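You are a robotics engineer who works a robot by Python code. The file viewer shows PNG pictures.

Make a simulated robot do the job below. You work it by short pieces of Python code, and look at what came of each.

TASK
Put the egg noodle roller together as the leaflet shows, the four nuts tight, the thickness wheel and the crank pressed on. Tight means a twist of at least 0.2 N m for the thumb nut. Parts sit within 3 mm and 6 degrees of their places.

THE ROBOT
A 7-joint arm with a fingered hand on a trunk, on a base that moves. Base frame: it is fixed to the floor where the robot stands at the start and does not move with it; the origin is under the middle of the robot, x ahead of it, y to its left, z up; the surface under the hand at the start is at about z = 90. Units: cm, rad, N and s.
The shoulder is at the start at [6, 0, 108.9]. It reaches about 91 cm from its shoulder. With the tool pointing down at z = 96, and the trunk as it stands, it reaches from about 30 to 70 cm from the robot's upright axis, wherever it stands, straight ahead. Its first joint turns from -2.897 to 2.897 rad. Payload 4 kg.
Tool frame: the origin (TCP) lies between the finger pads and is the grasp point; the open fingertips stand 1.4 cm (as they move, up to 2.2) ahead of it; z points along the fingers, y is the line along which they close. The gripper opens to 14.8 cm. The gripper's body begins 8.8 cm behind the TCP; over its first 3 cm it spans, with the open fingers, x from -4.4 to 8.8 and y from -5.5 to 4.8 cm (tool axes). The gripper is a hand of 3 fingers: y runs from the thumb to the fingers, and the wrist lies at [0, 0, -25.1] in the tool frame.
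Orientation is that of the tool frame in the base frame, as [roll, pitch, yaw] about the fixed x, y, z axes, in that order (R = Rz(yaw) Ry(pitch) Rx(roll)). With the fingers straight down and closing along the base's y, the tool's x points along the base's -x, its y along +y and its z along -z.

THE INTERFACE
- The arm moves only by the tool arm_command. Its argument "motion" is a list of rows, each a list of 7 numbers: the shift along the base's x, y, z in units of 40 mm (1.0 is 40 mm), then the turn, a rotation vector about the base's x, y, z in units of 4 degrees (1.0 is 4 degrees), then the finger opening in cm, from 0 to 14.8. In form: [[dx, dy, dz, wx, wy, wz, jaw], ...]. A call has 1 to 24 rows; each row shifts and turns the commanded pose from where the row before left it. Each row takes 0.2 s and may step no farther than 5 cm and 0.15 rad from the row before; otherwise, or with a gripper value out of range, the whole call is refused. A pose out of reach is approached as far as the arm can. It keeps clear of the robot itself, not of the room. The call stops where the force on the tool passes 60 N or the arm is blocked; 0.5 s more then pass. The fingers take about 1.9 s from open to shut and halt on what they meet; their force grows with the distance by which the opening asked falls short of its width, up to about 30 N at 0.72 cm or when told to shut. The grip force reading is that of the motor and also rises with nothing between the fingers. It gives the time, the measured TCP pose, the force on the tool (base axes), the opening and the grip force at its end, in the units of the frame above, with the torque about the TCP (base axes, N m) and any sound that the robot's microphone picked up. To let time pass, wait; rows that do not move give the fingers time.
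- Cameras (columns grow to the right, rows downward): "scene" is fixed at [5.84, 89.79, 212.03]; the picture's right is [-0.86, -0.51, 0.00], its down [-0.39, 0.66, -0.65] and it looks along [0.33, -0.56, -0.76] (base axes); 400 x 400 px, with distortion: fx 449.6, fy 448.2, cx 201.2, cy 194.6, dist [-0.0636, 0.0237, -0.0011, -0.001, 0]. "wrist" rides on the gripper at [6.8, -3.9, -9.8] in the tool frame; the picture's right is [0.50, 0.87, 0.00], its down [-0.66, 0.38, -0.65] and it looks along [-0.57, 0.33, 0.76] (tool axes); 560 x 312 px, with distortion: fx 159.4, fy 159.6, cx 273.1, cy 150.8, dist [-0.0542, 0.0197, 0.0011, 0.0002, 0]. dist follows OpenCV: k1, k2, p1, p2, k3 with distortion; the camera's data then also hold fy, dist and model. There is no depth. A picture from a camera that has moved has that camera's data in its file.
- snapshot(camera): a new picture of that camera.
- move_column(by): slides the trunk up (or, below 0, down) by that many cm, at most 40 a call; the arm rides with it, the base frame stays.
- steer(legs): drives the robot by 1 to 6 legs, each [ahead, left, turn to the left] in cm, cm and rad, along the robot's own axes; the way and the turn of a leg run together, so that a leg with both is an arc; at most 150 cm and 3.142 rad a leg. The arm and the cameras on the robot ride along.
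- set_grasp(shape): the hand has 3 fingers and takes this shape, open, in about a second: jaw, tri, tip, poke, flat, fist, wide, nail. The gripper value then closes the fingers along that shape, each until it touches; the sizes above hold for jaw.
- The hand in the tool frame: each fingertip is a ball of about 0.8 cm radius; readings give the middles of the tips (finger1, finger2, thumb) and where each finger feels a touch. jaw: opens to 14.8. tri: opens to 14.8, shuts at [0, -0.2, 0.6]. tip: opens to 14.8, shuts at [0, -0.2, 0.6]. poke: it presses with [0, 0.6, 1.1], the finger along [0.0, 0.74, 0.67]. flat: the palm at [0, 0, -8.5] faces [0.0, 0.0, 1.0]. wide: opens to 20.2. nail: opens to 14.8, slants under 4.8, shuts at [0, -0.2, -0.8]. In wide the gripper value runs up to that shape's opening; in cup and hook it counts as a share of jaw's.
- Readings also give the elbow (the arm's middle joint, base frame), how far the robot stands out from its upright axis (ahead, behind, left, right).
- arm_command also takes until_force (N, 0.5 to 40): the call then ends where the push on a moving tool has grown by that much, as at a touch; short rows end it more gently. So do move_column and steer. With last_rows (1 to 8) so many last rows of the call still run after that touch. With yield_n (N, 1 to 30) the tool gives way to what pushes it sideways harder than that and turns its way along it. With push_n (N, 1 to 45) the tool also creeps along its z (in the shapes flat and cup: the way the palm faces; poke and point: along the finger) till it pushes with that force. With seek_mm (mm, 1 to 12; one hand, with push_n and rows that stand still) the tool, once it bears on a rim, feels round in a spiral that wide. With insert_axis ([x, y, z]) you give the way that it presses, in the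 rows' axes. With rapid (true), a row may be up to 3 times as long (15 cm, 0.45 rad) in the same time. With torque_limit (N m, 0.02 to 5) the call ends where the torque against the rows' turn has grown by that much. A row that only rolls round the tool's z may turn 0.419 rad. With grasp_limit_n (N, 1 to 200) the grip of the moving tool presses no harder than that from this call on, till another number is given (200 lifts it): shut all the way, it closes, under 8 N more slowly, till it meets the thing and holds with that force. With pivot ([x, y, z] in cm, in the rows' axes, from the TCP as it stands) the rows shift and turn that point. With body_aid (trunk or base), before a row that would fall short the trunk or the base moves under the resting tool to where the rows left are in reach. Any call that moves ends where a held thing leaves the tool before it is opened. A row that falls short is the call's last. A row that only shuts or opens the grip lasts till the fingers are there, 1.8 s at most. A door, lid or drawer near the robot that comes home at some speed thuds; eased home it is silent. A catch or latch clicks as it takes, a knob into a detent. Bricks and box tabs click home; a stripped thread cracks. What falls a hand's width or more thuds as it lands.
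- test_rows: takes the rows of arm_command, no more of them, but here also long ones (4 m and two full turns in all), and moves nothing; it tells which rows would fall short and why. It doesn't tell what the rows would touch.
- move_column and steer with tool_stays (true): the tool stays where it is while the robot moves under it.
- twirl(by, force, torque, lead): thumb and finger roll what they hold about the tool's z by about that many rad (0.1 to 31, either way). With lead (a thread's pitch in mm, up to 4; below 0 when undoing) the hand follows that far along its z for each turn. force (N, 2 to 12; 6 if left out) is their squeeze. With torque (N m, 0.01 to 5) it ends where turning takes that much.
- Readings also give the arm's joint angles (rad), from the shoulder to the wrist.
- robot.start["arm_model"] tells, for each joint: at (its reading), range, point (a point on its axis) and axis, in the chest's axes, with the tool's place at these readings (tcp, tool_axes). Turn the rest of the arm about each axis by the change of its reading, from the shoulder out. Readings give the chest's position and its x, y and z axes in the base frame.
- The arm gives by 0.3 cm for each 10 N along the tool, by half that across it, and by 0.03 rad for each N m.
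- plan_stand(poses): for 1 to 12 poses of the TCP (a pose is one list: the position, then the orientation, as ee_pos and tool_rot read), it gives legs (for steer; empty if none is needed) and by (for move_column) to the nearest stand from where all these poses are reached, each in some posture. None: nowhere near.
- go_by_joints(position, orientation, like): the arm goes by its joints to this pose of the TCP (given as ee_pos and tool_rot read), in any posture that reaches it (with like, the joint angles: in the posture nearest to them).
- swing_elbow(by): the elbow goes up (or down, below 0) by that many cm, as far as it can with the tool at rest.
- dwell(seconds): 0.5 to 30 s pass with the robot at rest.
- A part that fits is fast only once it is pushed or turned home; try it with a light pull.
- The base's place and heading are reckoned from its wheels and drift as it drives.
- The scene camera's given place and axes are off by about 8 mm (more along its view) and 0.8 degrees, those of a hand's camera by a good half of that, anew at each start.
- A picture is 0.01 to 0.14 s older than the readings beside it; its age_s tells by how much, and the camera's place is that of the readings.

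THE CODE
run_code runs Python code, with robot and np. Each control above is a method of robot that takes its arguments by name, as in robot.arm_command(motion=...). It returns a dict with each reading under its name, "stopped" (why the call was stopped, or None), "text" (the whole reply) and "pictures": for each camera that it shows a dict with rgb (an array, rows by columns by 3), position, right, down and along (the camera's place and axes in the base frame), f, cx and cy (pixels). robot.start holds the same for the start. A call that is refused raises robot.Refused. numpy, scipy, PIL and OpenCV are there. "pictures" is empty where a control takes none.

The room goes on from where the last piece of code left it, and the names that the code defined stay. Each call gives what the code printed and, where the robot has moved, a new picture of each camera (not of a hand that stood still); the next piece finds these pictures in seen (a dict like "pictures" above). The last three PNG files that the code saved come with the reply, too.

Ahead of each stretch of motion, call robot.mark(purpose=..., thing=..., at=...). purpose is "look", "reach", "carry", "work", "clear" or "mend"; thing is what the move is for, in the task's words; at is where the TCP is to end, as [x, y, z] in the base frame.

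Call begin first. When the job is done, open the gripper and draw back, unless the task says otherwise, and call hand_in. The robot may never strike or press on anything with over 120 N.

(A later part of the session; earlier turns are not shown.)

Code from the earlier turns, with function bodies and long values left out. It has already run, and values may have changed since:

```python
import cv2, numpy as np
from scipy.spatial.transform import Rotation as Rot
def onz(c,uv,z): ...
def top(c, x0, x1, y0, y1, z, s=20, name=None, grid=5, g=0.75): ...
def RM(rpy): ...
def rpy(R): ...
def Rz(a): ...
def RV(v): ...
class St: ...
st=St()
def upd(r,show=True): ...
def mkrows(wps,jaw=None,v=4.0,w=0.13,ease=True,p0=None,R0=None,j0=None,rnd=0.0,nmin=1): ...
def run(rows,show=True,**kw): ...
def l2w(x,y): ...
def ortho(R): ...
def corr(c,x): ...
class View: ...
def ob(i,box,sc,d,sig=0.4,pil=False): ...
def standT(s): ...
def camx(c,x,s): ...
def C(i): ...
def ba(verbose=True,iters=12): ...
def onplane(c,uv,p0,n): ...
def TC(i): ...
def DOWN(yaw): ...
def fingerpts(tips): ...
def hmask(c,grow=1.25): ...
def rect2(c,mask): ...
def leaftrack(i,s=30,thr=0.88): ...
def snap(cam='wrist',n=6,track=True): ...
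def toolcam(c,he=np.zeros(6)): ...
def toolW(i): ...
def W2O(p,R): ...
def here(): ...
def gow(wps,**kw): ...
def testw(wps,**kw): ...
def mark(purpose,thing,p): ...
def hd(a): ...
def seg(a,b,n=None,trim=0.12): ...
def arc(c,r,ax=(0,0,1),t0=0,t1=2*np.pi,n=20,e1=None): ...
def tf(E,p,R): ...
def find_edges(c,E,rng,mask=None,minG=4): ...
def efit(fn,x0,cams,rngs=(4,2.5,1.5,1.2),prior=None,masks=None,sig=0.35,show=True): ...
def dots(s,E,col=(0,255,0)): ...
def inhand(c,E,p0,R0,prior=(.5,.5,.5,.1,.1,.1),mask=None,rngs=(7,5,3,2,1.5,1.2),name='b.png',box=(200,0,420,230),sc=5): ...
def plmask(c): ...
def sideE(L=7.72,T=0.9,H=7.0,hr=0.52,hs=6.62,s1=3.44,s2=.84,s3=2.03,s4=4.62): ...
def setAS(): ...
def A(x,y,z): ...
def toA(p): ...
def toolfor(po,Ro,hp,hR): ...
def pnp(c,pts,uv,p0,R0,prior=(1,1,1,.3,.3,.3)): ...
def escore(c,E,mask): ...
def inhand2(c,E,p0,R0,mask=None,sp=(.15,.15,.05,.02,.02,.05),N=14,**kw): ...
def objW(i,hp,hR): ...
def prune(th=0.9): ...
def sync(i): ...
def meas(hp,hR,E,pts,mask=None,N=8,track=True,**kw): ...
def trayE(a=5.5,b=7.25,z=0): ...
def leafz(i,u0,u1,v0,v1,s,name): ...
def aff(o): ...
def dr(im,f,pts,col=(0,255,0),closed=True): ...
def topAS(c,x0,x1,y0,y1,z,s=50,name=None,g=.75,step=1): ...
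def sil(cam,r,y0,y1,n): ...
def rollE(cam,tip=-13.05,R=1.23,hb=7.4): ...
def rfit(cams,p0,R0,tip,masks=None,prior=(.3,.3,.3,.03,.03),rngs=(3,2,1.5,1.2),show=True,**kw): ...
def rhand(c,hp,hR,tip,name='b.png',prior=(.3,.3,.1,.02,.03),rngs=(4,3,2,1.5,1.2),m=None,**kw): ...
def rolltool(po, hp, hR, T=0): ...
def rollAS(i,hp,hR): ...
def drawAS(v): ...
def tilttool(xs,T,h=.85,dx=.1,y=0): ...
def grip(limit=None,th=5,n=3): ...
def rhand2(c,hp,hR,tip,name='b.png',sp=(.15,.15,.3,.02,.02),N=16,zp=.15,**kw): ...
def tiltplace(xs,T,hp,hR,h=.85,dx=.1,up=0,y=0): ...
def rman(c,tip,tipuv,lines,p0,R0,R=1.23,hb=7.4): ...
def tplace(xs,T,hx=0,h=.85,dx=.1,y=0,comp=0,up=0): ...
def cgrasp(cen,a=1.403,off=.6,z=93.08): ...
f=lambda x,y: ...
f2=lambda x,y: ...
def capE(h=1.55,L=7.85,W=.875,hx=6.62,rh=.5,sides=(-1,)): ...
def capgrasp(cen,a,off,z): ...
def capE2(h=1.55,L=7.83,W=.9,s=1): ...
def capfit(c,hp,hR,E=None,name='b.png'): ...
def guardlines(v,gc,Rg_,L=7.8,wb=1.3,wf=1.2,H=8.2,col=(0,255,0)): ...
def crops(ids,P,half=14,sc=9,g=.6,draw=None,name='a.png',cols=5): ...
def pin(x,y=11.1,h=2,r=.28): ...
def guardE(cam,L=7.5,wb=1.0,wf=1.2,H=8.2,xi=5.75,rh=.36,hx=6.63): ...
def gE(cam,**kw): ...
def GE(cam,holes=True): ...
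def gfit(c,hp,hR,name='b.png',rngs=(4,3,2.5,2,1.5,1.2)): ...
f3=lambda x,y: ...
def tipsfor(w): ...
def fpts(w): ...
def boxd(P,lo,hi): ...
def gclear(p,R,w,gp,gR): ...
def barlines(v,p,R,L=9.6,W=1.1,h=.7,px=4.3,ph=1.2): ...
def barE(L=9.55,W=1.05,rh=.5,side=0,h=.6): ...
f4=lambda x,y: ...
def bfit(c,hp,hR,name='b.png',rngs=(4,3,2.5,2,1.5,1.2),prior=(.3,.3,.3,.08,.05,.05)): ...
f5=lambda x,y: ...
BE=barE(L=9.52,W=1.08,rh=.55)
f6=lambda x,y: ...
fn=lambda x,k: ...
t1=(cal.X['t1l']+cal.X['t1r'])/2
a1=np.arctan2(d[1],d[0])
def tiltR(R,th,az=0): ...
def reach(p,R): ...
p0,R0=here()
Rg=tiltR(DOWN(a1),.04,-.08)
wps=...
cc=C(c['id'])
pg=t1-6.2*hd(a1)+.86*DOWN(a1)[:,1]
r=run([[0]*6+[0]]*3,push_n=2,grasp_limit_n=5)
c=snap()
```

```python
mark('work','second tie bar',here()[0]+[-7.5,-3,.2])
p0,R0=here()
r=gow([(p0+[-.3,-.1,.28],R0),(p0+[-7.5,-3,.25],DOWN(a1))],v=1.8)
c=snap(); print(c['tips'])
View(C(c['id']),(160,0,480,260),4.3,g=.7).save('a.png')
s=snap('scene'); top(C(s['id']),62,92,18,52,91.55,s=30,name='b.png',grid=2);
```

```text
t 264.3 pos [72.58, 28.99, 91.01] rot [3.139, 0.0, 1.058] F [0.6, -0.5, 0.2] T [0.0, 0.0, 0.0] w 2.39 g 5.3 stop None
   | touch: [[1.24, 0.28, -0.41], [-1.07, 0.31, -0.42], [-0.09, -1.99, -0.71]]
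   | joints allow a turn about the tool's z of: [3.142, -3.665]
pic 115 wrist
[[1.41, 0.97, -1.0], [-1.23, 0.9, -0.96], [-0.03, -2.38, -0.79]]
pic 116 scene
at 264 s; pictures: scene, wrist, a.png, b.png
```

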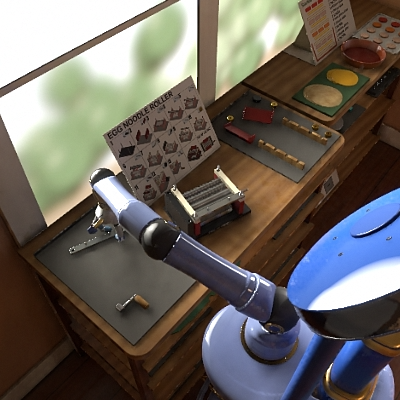

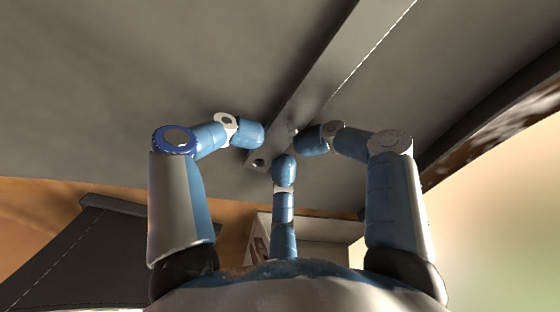

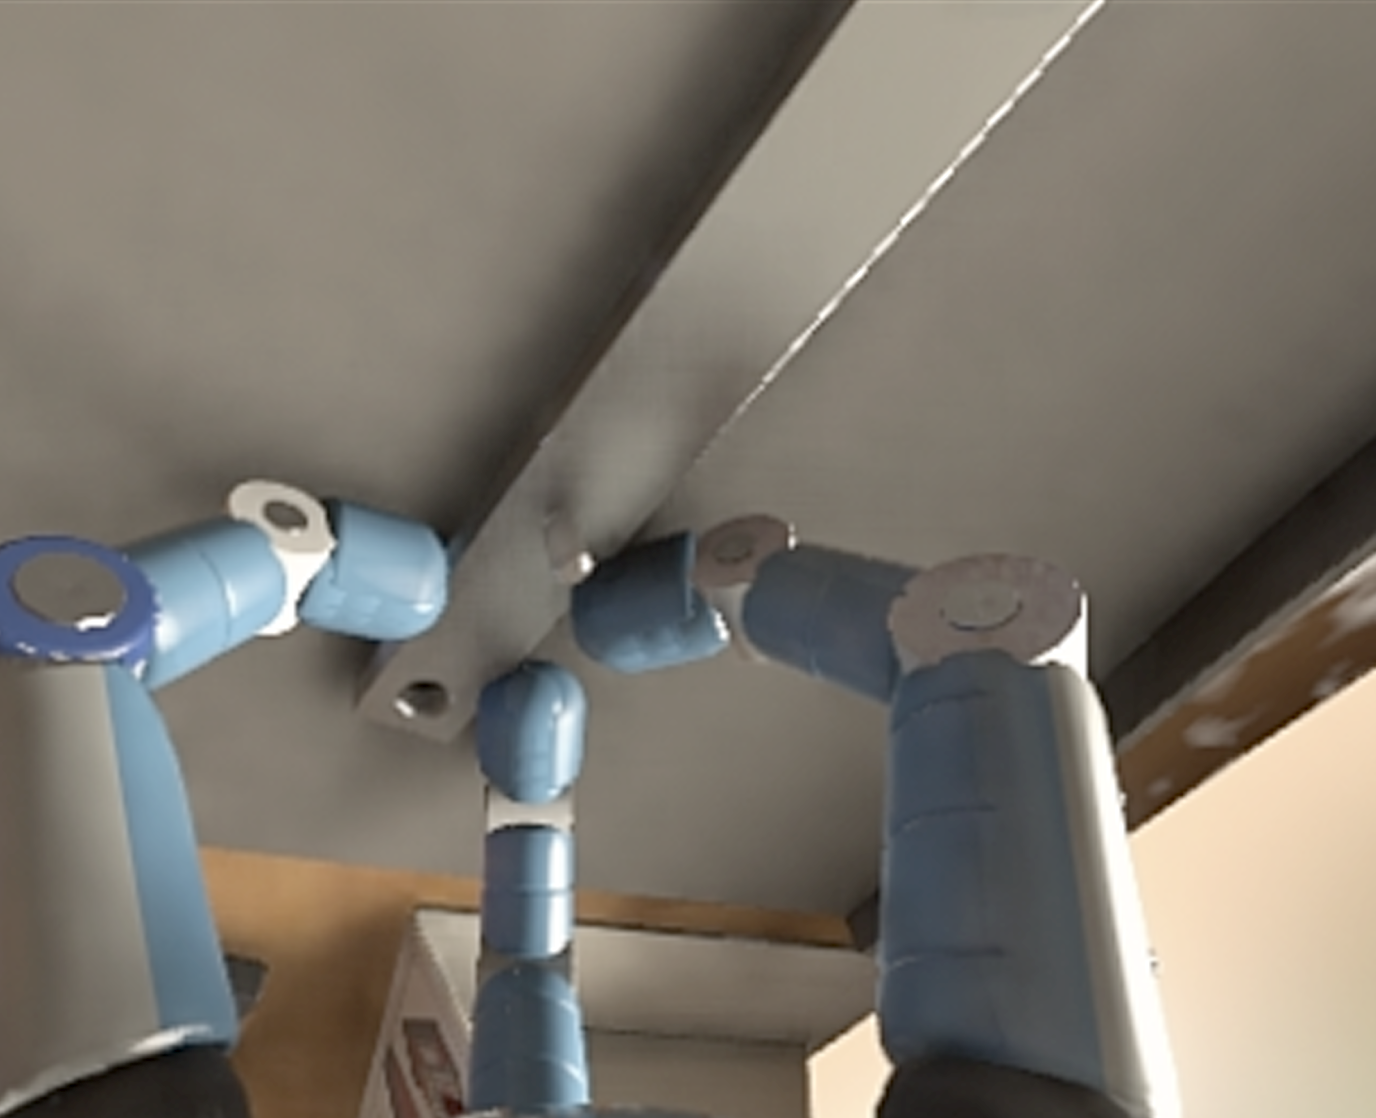

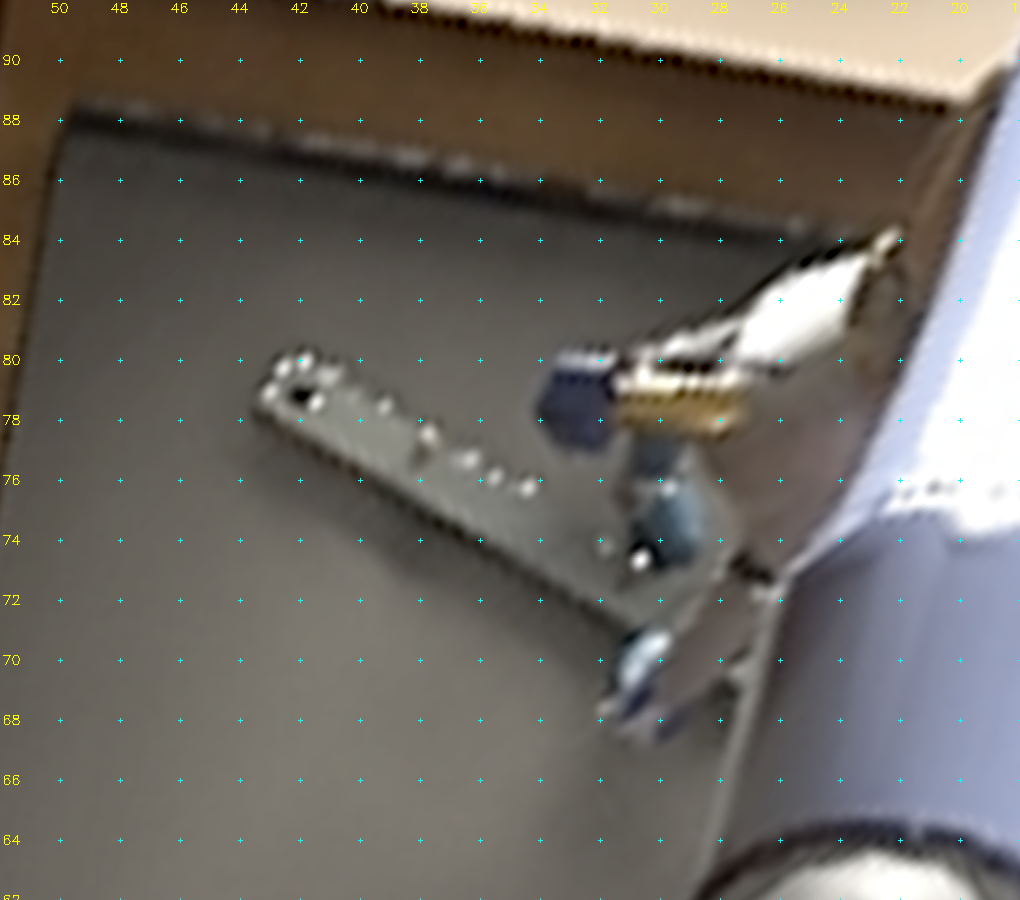

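```python
cc=C(115); hn=onz(cc,[[160+421/4.3,700/4.3]],91.62); hf=np.array([78.85,41.85,91.6]); print(hn,np.linalg.norm(hf-hn))
ab=np.arctan2(*(hf-hn)[[1,0]]); cb=hn+8.517*hd(ab); print(cb,ab)
sync(115); p0,R0=here()
Rg=DOWN(ab); pg=cb+.74*Rg[:,1]; pg[2]=92.3
mark('reach','second tie bar',pg-[0,0,1.4])
rows=[[0]*6+[3.6],[0]*6+[4.7]]+mkrows([W2O(p0+[0,0,1.2],R0)+(4.7,),W2O(pg,Rg)+(4.7,)],v=2.2,j0=4.7,rnd=.6)
r=run(rows)
c=snap(); cc=C(c['id'])
fn=lambda x,k:tf(BE,x[:3],Rz(x[3]))
xb=efit(fn,np.r_[cb,ab],[cc],masks=[hmask(c)],prior=(.3,.3,.1,.03),rngs=(4,3,2,1.5,1.2))
View(cc,(190,0,420,230),5.5,g=.7).dots(fn(xb,0)).save('a.png')
```

```text
[70.20633416 27.39129368 91.62      ] 16.845401378172145
[74.57655676 34.70159076 91.62      ] 1.0319832442668357
t 267.0 pos [75.76, 34.21, 92.32] rot [-3.135, 0.005, 1.028] F [-0.3, 0.1, -0.1] T [0.03, 0.02, 0.0] w 4.77 g 0.0 stop None
   | joints allow a turn about the tool's z of: [2.793, -3.491]
pic 117 wrist
fit [74.4794 34.7374 91.6407  1.0364] sd [0.005 0.006 0.011 0.001] n 141 med px 0.25
at 267 s; pictures: scene, wrist, a.png
```

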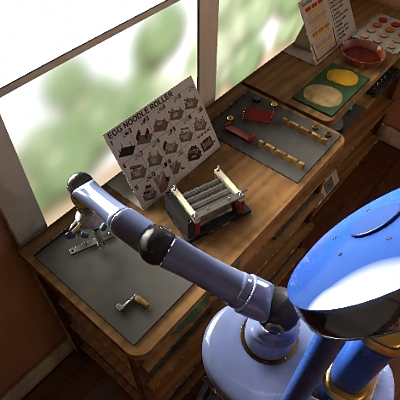

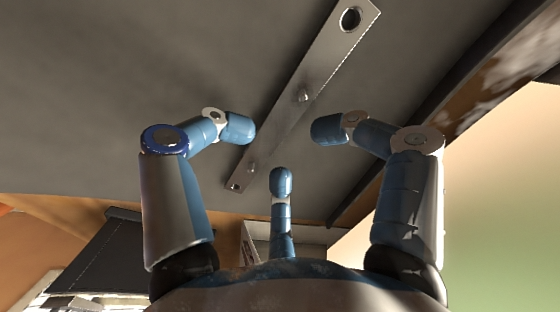

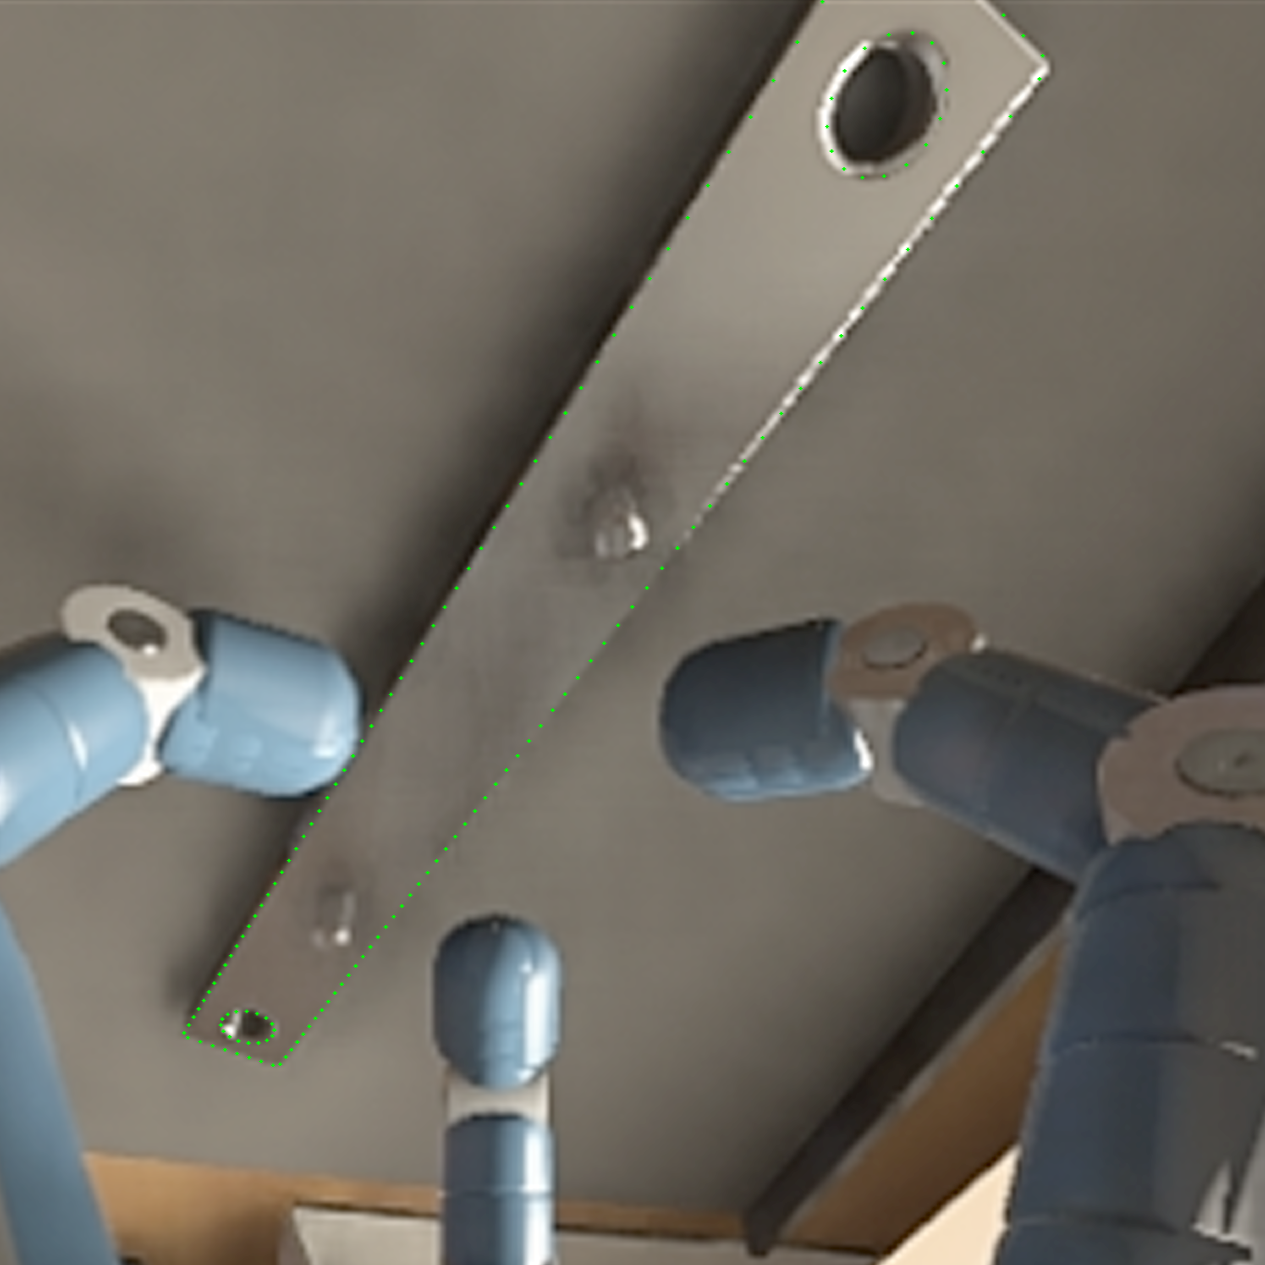

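```python
sync(117)
Rg=DOWN(xb[3]); pg=xb[:3]+.74*Rg[:,1]; pg[2]=xb[2]-.72
r=gow([(pg,Rg,4.4)],v=.7,ease=False,until_force=4)
r=run([[0]*6+[4.4]]*3,push_n=3); print(r['fingertips'])
r=run([[0]*6+[0]]*3,push_n=3,grasp_limit_n=5); print(r['fingertips'])
if r['gripper_force']>3.5 and r['gripper_width']>1.8:
    mark('carry','second tie bar',A(6.6,0,9))
    r=run([[0,0,.1,0,0,0,0],[0,0,.2,0,0,0,0],[0,0,.2,0,0,0,0]]); print(r['fingertips'])
c=snap()
hp,hR=bfit(c,np.array([0,-.66,-.7]),RM([np.pi,0.0,0]),rngs=(5,4,3,2,1.5,1.2),prior=(.15,.1,.15,.03,.06,.03))
```

```text
t 268.1 pos [75.59, 34.33, 90.91] rot [-3.14, -0.003, 1.028] F [-0.2, -0.7, 0.5] T [-0.01, -0.01, -0.01] w 4.15 g 0.0 stop None
   | joints allow a turn about the tool's z of: [2.967, -3.491]
t 269.1 pos [75.59, 34.53, 90.85] rot [-3.142, -0.003, 1.028] F [-0.6, 0.2, 3.0] T [-0.01, 0.02, 0.0] w 4.33 g 0.1 stop None
   | mean force: [0.52, -0.2, 0.89]
   | touch: [[2.23, 1.34, -0.01], [-2.16, 1.33, -0.06], [-0.09, -2.8, 0.02]]
   | joints allow a turn about the tool's z of: [2.967, -3.491]
[[2.55, 1.46, -0.83], [-2.62, 1.43, -0.79], [-0.02, -3.01, -0.85]]
t 270.2 pos [75.59, 34.49, 90.8] rot [-3.14, -0.001, 1.028] F [1.2, -0.7, 2.8] T [-0.02, 0.03, 0.03] w 3.08 g 0.1 stop None
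   | mean force: [0.21, -0.04, 2.56]
   | touch: [[1.77, 0.84, -0.11], [-1.64, 0.72, -0.38], [0.05, -2.26, -0.2]]
   | joints allow a turn about the tool's z of: [2.967, -3.491]
[[1.94, 1.13, -0.9], [-1.71, 1.0, -0.88], [-0.04, -2.57, -0.74]]
pic 118 wrist
fit [-0.017  -0.1023 -0.2443 -0.0233  0.0034 -0.0044] sd [0.012 0.009 0.022 0.01  0.003 0.001] n 125 med px 0.11
inhand [-0.017 -0.762 -0.944] [ 3.118  0.003 -0.004]
[array([ 7.7 , 45.46, -0.58]), array([ 6.99, 28.44, -0.69])]
at 270 s; pictures: scene, wrist, b.png
```

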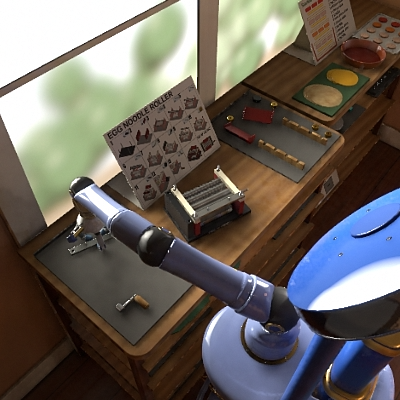

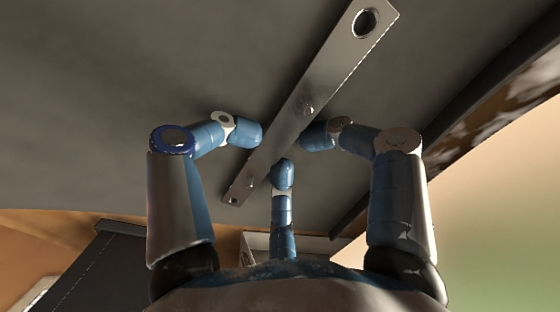

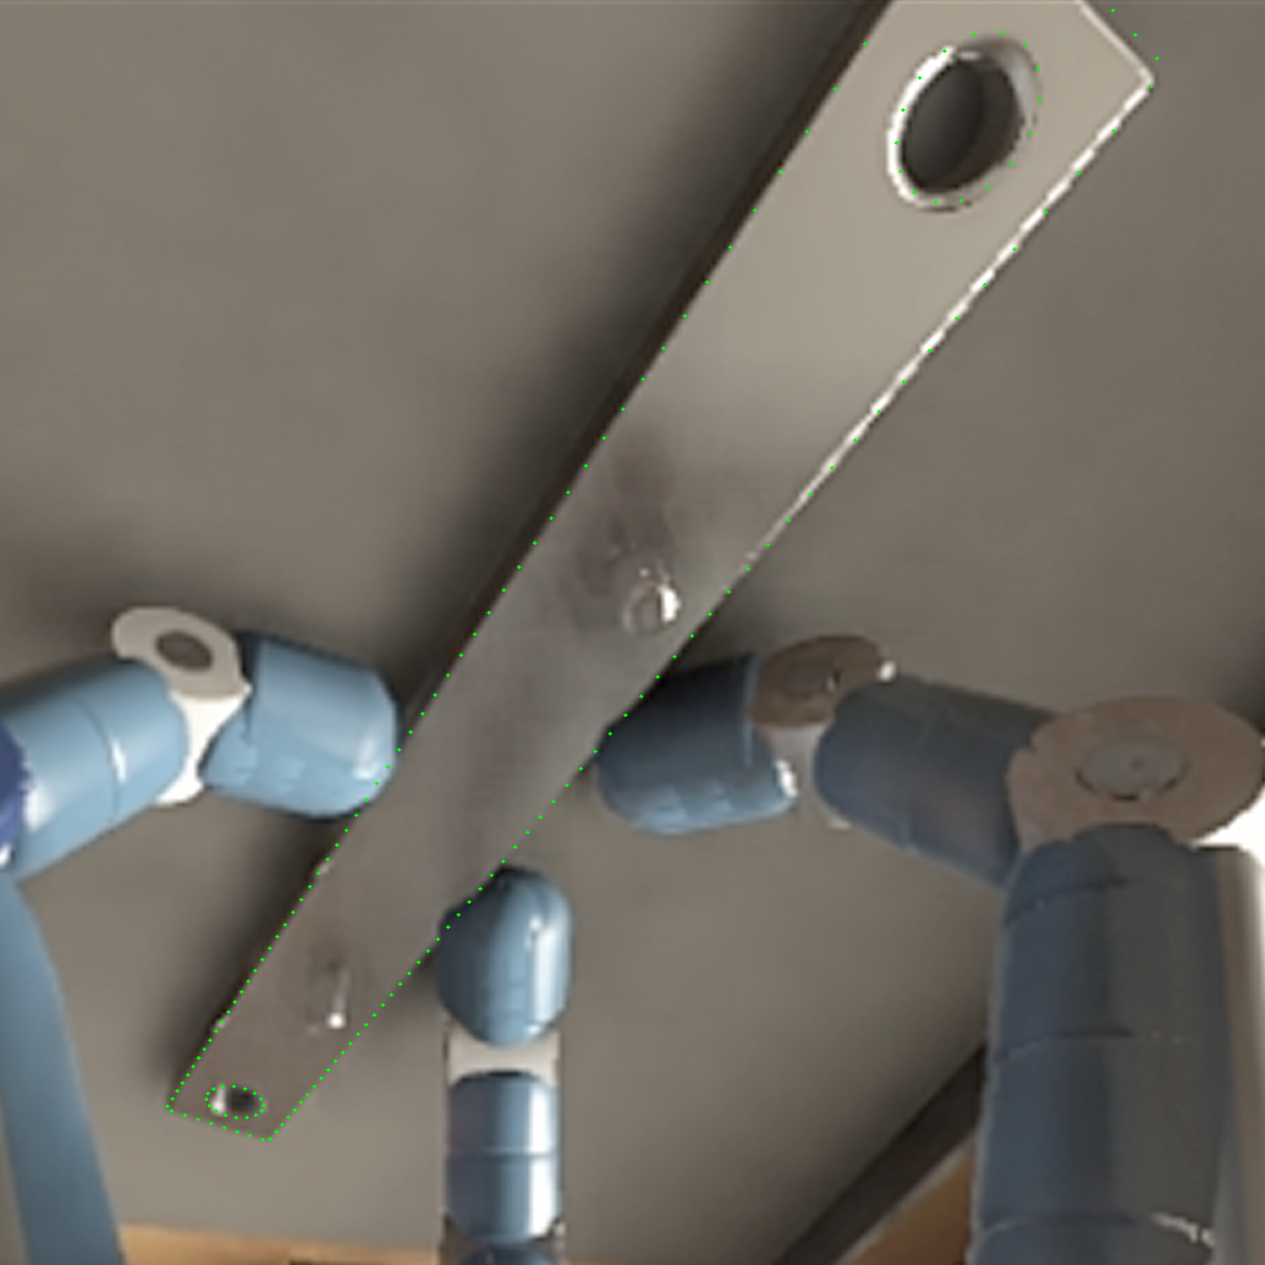

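```python
import inspect
mark('reach','tie bar',here()[0])
for i in range(3):
    r=run([[0]*6+[0]]*3,push_n=3,grasp_limit_n=5); print(r['fingertips'])
    if r['gripper_force']>4: break
```

```text
t 271.0 pos [75.65, 34.43, 90.65] rot [-3.14, -0.001, 1.028] F [-0.5, -0.5, 2.7] T [0.04, 0.04, 0.01] w 2.7 g 4.7 stop None
   | mean force: [-0.52, -0.42, 3.35]
   | touch: [[1.62, 0.4, -0.85], [-1.15, 0.22, -0.47], [0.02, -1.97, -0.6]]
   | joints allow a turn about the tool's z of: [2.967, -3.491]
[[1.62, 1.07, -1.02], [-1.25, 1.01, -0.91], [0.0, -2.51, -0.87]]
at 271 s; pictures: scene, wrist
```

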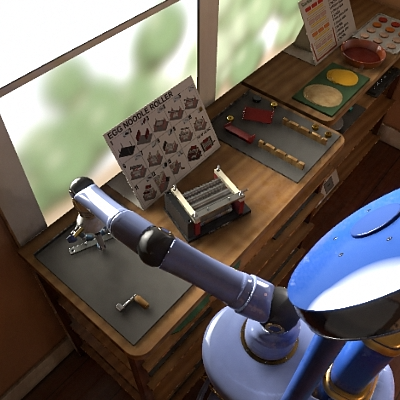

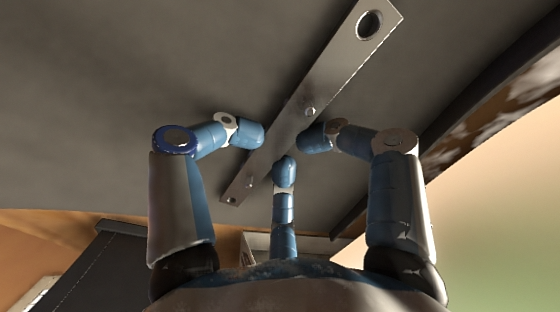

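```python
mark('carry','tie bar',here()[0]+[0,0,3])
r=run([[0,0,.1,0,0,0,0],[0,0,.2,0,0,0,0],[0,0,.2,0,0,0,0],[0,0,.2,0,0,0,0]]); print(r['fingertips'])
c=snap(); print(c['id'])
hp,hR=bfit(c,hp,hR)
```

```text
t 272.4 pos [75.59, 34.3, 93.49] rot [-3.142, -0.003, 1.028] F [0.1, 0.1, -1.3] T [0.0, 0.0, -0.03] w 2.56 g 4.9 stop None
   | touch: [[1.47, 0.33, -0.31], [-1.23, 0.27, -0.51], [0.09, -1.85, -0.82]]
   | joints allow a turn about the tool's z of: [2.793, -3.491]
[[1.61, 1.08, -0.87], [-1.35, 0.92, -0.88], [0.0, -2.51, -0.87]]
pic 119 wrist
119
fit [ 0.0398  0.1439  0.4888 -0.0249 -0.0908  0.0261] sd [0.018 0.011 0.031 0.015 0.004 0.001] n 110 med px 0.13
inhand [ 0.023 -0.618 -0.456] [ 3.093 -0.087  0.023]
[array([ 7.93, 45.33,  0.86]), array([ 6.77, 28.4 ,  2.31])]
at 272 s; pictures: scene, wrist, b.png
```

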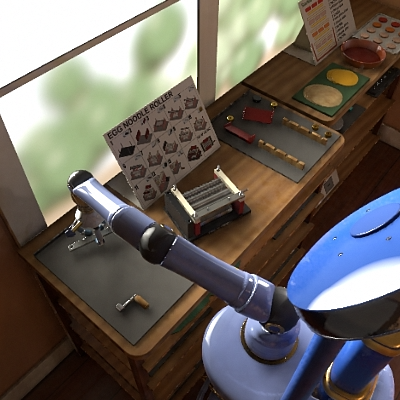

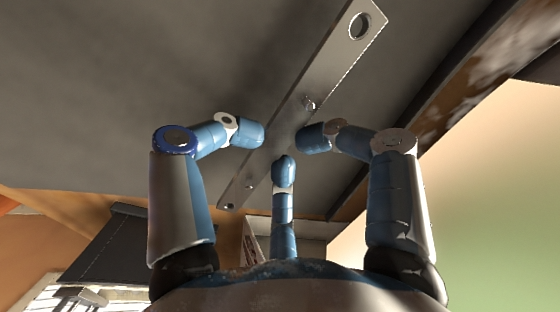

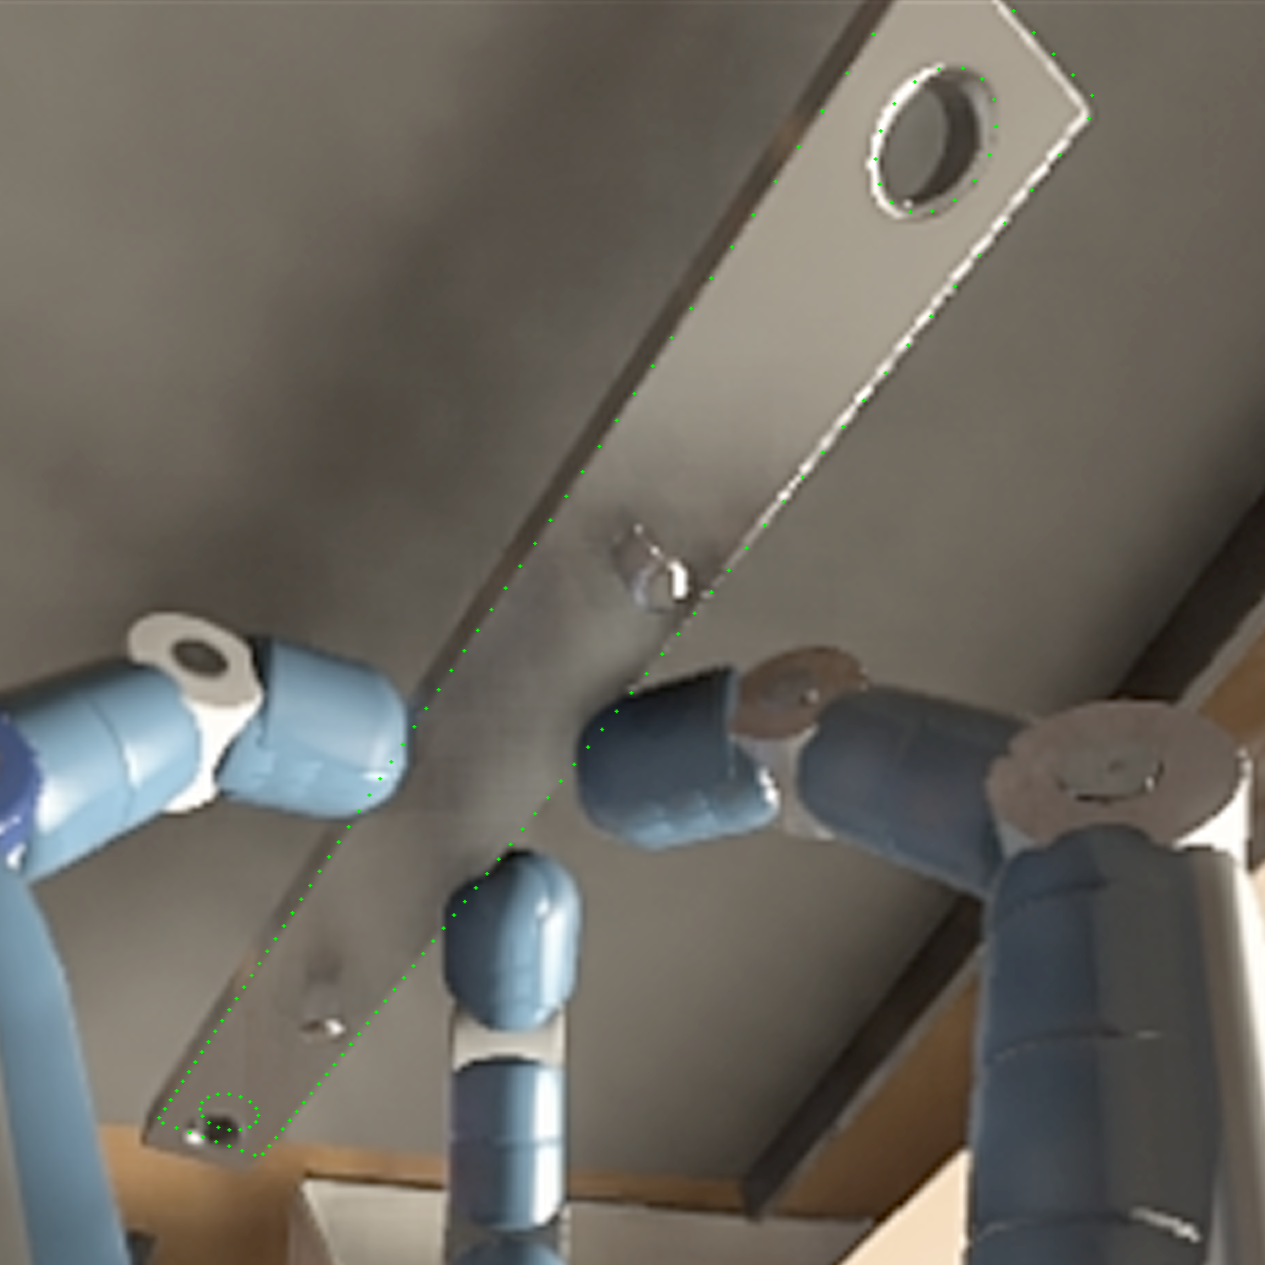

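```python
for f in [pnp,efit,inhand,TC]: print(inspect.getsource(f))
hp,hR=bfit(c,np.array([0,-.7,-.7]),RM([3.1,0,0.0]),rngs=(6,5,4,3,2.5,2,1.5,1.2),prior=(.3,.3,.3,.08,.1,.05))
```

```text
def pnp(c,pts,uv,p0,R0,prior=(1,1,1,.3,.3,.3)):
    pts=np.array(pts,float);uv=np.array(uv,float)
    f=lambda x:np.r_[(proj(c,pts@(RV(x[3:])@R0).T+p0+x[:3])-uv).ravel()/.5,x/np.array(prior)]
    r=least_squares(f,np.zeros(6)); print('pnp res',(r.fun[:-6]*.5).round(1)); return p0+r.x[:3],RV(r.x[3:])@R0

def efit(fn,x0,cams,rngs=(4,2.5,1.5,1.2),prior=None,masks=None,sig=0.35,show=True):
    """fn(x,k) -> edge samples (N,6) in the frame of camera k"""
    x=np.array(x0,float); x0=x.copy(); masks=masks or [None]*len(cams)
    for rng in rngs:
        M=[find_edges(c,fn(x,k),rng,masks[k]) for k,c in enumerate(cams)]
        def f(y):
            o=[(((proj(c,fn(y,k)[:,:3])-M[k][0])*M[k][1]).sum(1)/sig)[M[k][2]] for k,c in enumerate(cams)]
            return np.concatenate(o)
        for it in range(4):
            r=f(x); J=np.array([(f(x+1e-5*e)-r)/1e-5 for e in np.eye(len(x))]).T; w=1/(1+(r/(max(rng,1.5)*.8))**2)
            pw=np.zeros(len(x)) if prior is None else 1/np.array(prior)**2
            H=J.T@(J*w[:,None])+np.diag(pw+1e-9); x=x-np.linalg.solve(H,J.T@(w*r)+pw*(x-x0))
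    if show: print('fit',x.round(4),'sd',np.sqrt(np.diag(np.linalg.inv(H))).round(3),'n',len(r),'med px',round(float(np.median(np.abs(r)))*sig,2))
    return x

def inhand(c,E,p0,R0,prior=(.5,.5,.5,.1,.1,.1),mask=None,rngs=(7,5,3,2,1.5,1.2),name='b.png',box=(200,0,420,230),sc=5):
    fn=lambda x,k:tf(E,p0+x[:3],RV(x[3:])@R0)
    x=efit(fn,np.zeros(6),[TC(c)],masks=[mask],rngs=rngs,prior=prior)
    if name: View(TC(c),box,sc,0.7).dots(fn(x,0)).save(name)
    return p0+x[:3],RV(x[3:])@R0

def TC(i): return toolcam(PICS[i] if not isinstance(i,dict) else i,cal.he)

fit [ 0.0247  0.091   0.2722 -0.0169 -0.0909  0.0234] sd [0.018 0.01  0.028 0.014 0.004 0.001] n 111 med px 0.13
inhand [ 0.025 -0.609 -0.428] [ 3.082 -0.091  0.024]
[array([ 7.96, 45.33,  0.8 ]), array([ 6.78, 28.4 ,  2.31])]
at 272 s; pictures: b.png
```

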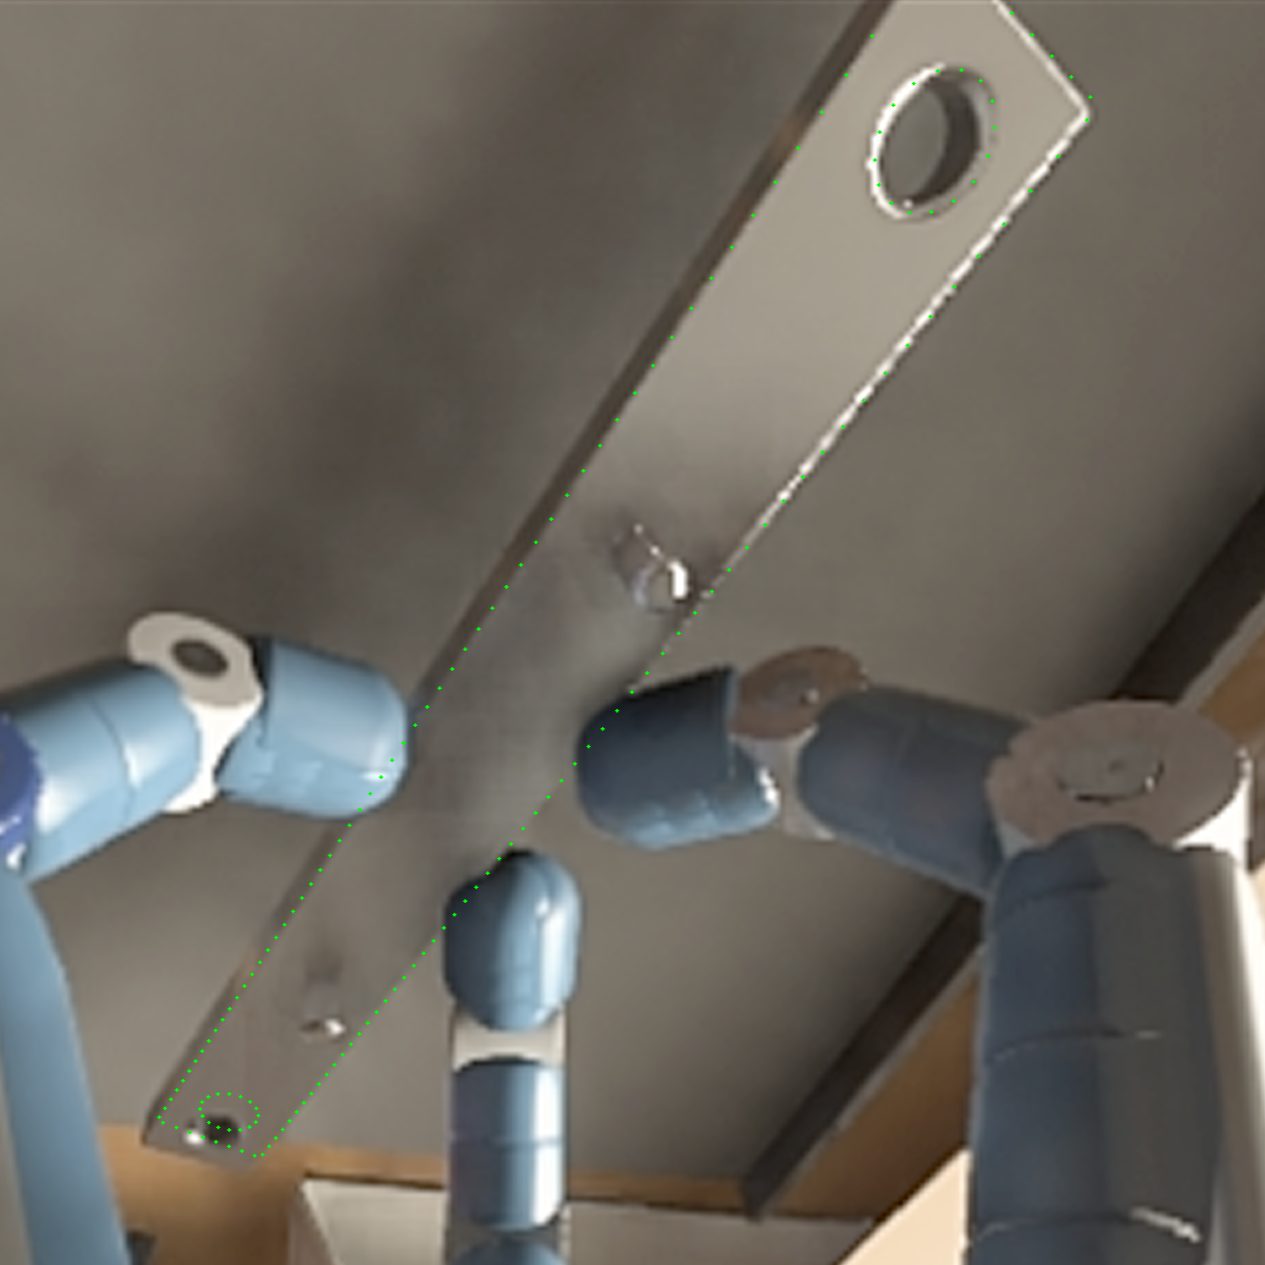

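```python
r=robot.dwell(seconds=1.5); upd(r); print(r['fingertips'])
c=snap(); hp2,hR2=bfit(c,hp,hR,name=None,rngs=(5,4,3,2.5,2,1.5,1.2),prior=(.3,.3,.3,.15,.1,.05))
View(TC(c),(205,150,275,225),14,g=.7).dots(tf(BE,hp2,hR2)).save('a.png')
View(TC(c),(280,0,400,130),9,g=.7).dots(tf(BE,hp2,hR2)).save('b.png')
```

```text
t 273.9 pos [75.62, 34.35, 93.49] rot [-3.142, -0.001, 1.028] F [-0.1, 0.6, -1.0] T [0.01, -0.03, -0.01] w 2.55 g 4.8 stop None
   | mean force: [0.07, 0.16, -0.71]
   | touch: [[1.52, 0.36, -0.28], [-1.14, 0.25, -0.57], [-0.09, -1.97, -0.7]]
[[1.61, 1.08, -0.87], [-1.35, 0.92, -0.88], [0.03, -2.39, -0.79]]
pic 120 wrist
fit [ 0.0101  0.0637  0.0374  0.0341 -0.0137  0.0136] sd [0.017 0.011 0.029 0.012 0.004 0.001] n 114 med px 0.18
inhand [ 0.035 -0.545 -0.39 ] [ 3.116 -0.105  0.034]
[array([ 8.08, 45.37,  0.62]), array([ 6.73, 28.48,  2.39])]
at 274 s; pictures: scene, wrist, a.png, b.png
```

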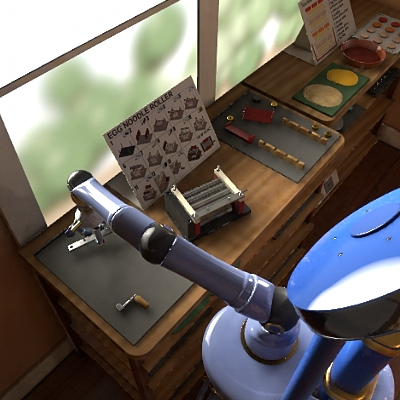

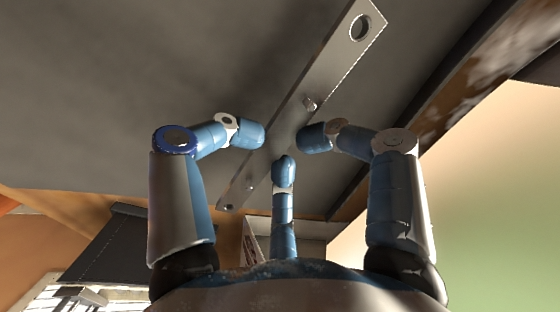

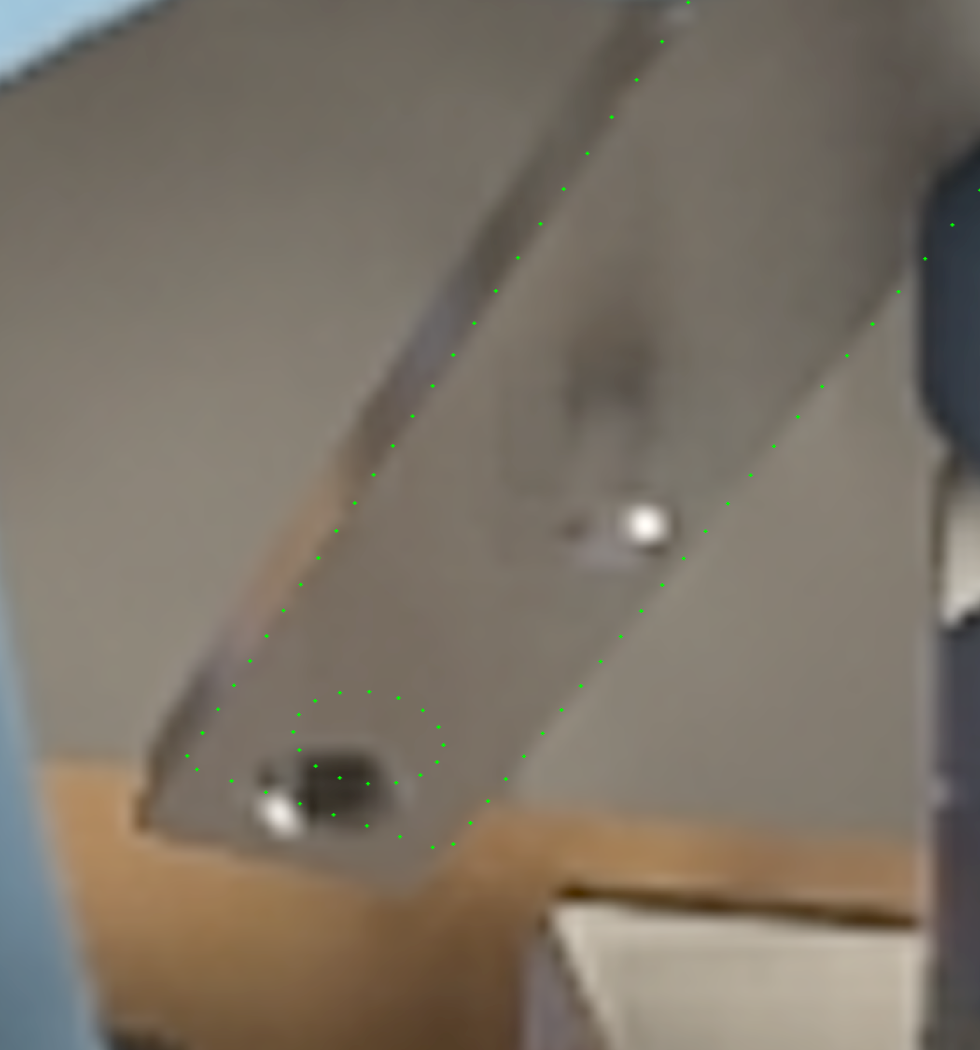

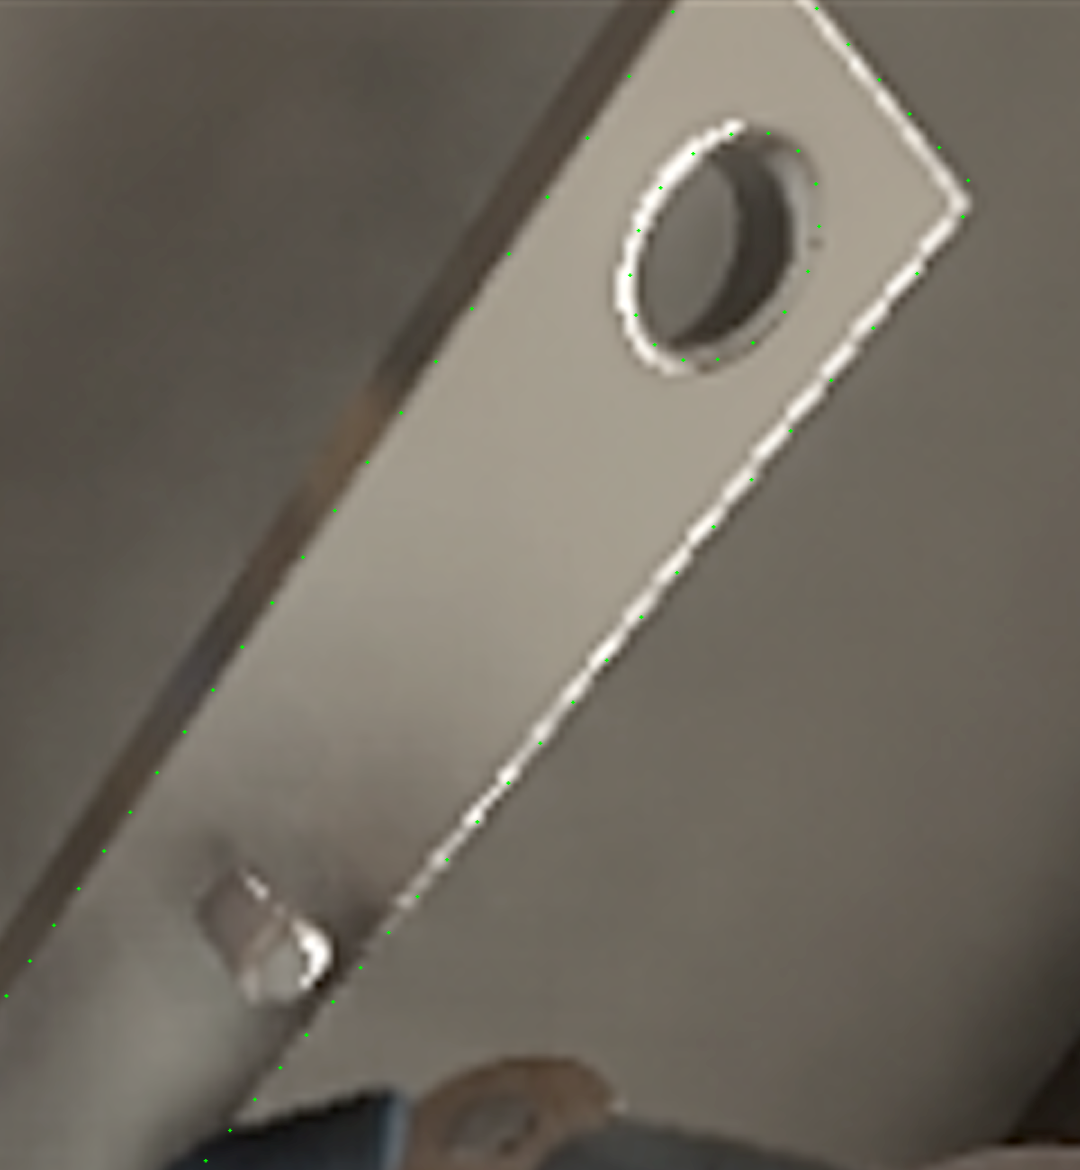

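```python
uv=lambda b,s,p:(b[0]+p[0]/s-.5,b[1]+p[1]/s-.5)
U=[uv((205,150),14,(325,795)),uv((205,150),14,(142,828)),uv((205,150),14,(410,893)),uv((280,0),9,(722,248)),uv((280,0),9,(972,203))]
P=[(-8.517,0,0),(-9.52,1.08,0),(-9.52,-1.08,0),(8.517,0,0),(9.52,-1.08,0)]
p_,R_=pnp(TC(c),P,U,hp,hR,prior=(1,1,1,.1,.3,.3)); print(p_,rpy(R_))
hp,hR=bfit(c,p_,R_,rngs=(1.5,1.2,1.2),prior=(.1,.1,.1,.08,.01,.05))
```

```text
pnp res [ 0.4 -0.3 -0.5 -0.1  0.1  0.3  0.1  0.5 -0.1 -0.4]
[ 0.02417336 -0.71865195 -0.68581362] [-3.09618306 -0.12379445  0.04389543]
fit [-0.0384  0.0271 -0.0849  0.0083  0.0057 -0.0022] sd [0.017 0.009 0.022 0.009 0.004 0.001] n 121 med px 0.25
inhand [-0.014 -0.692 -0.771] [-3.088 -0.118  0.041]
[array([ 7.94, 45.3 ,  0.9 ]), array([ 6.48, 28.45,  2.88])]
at 274 s; pictures: b.png
```

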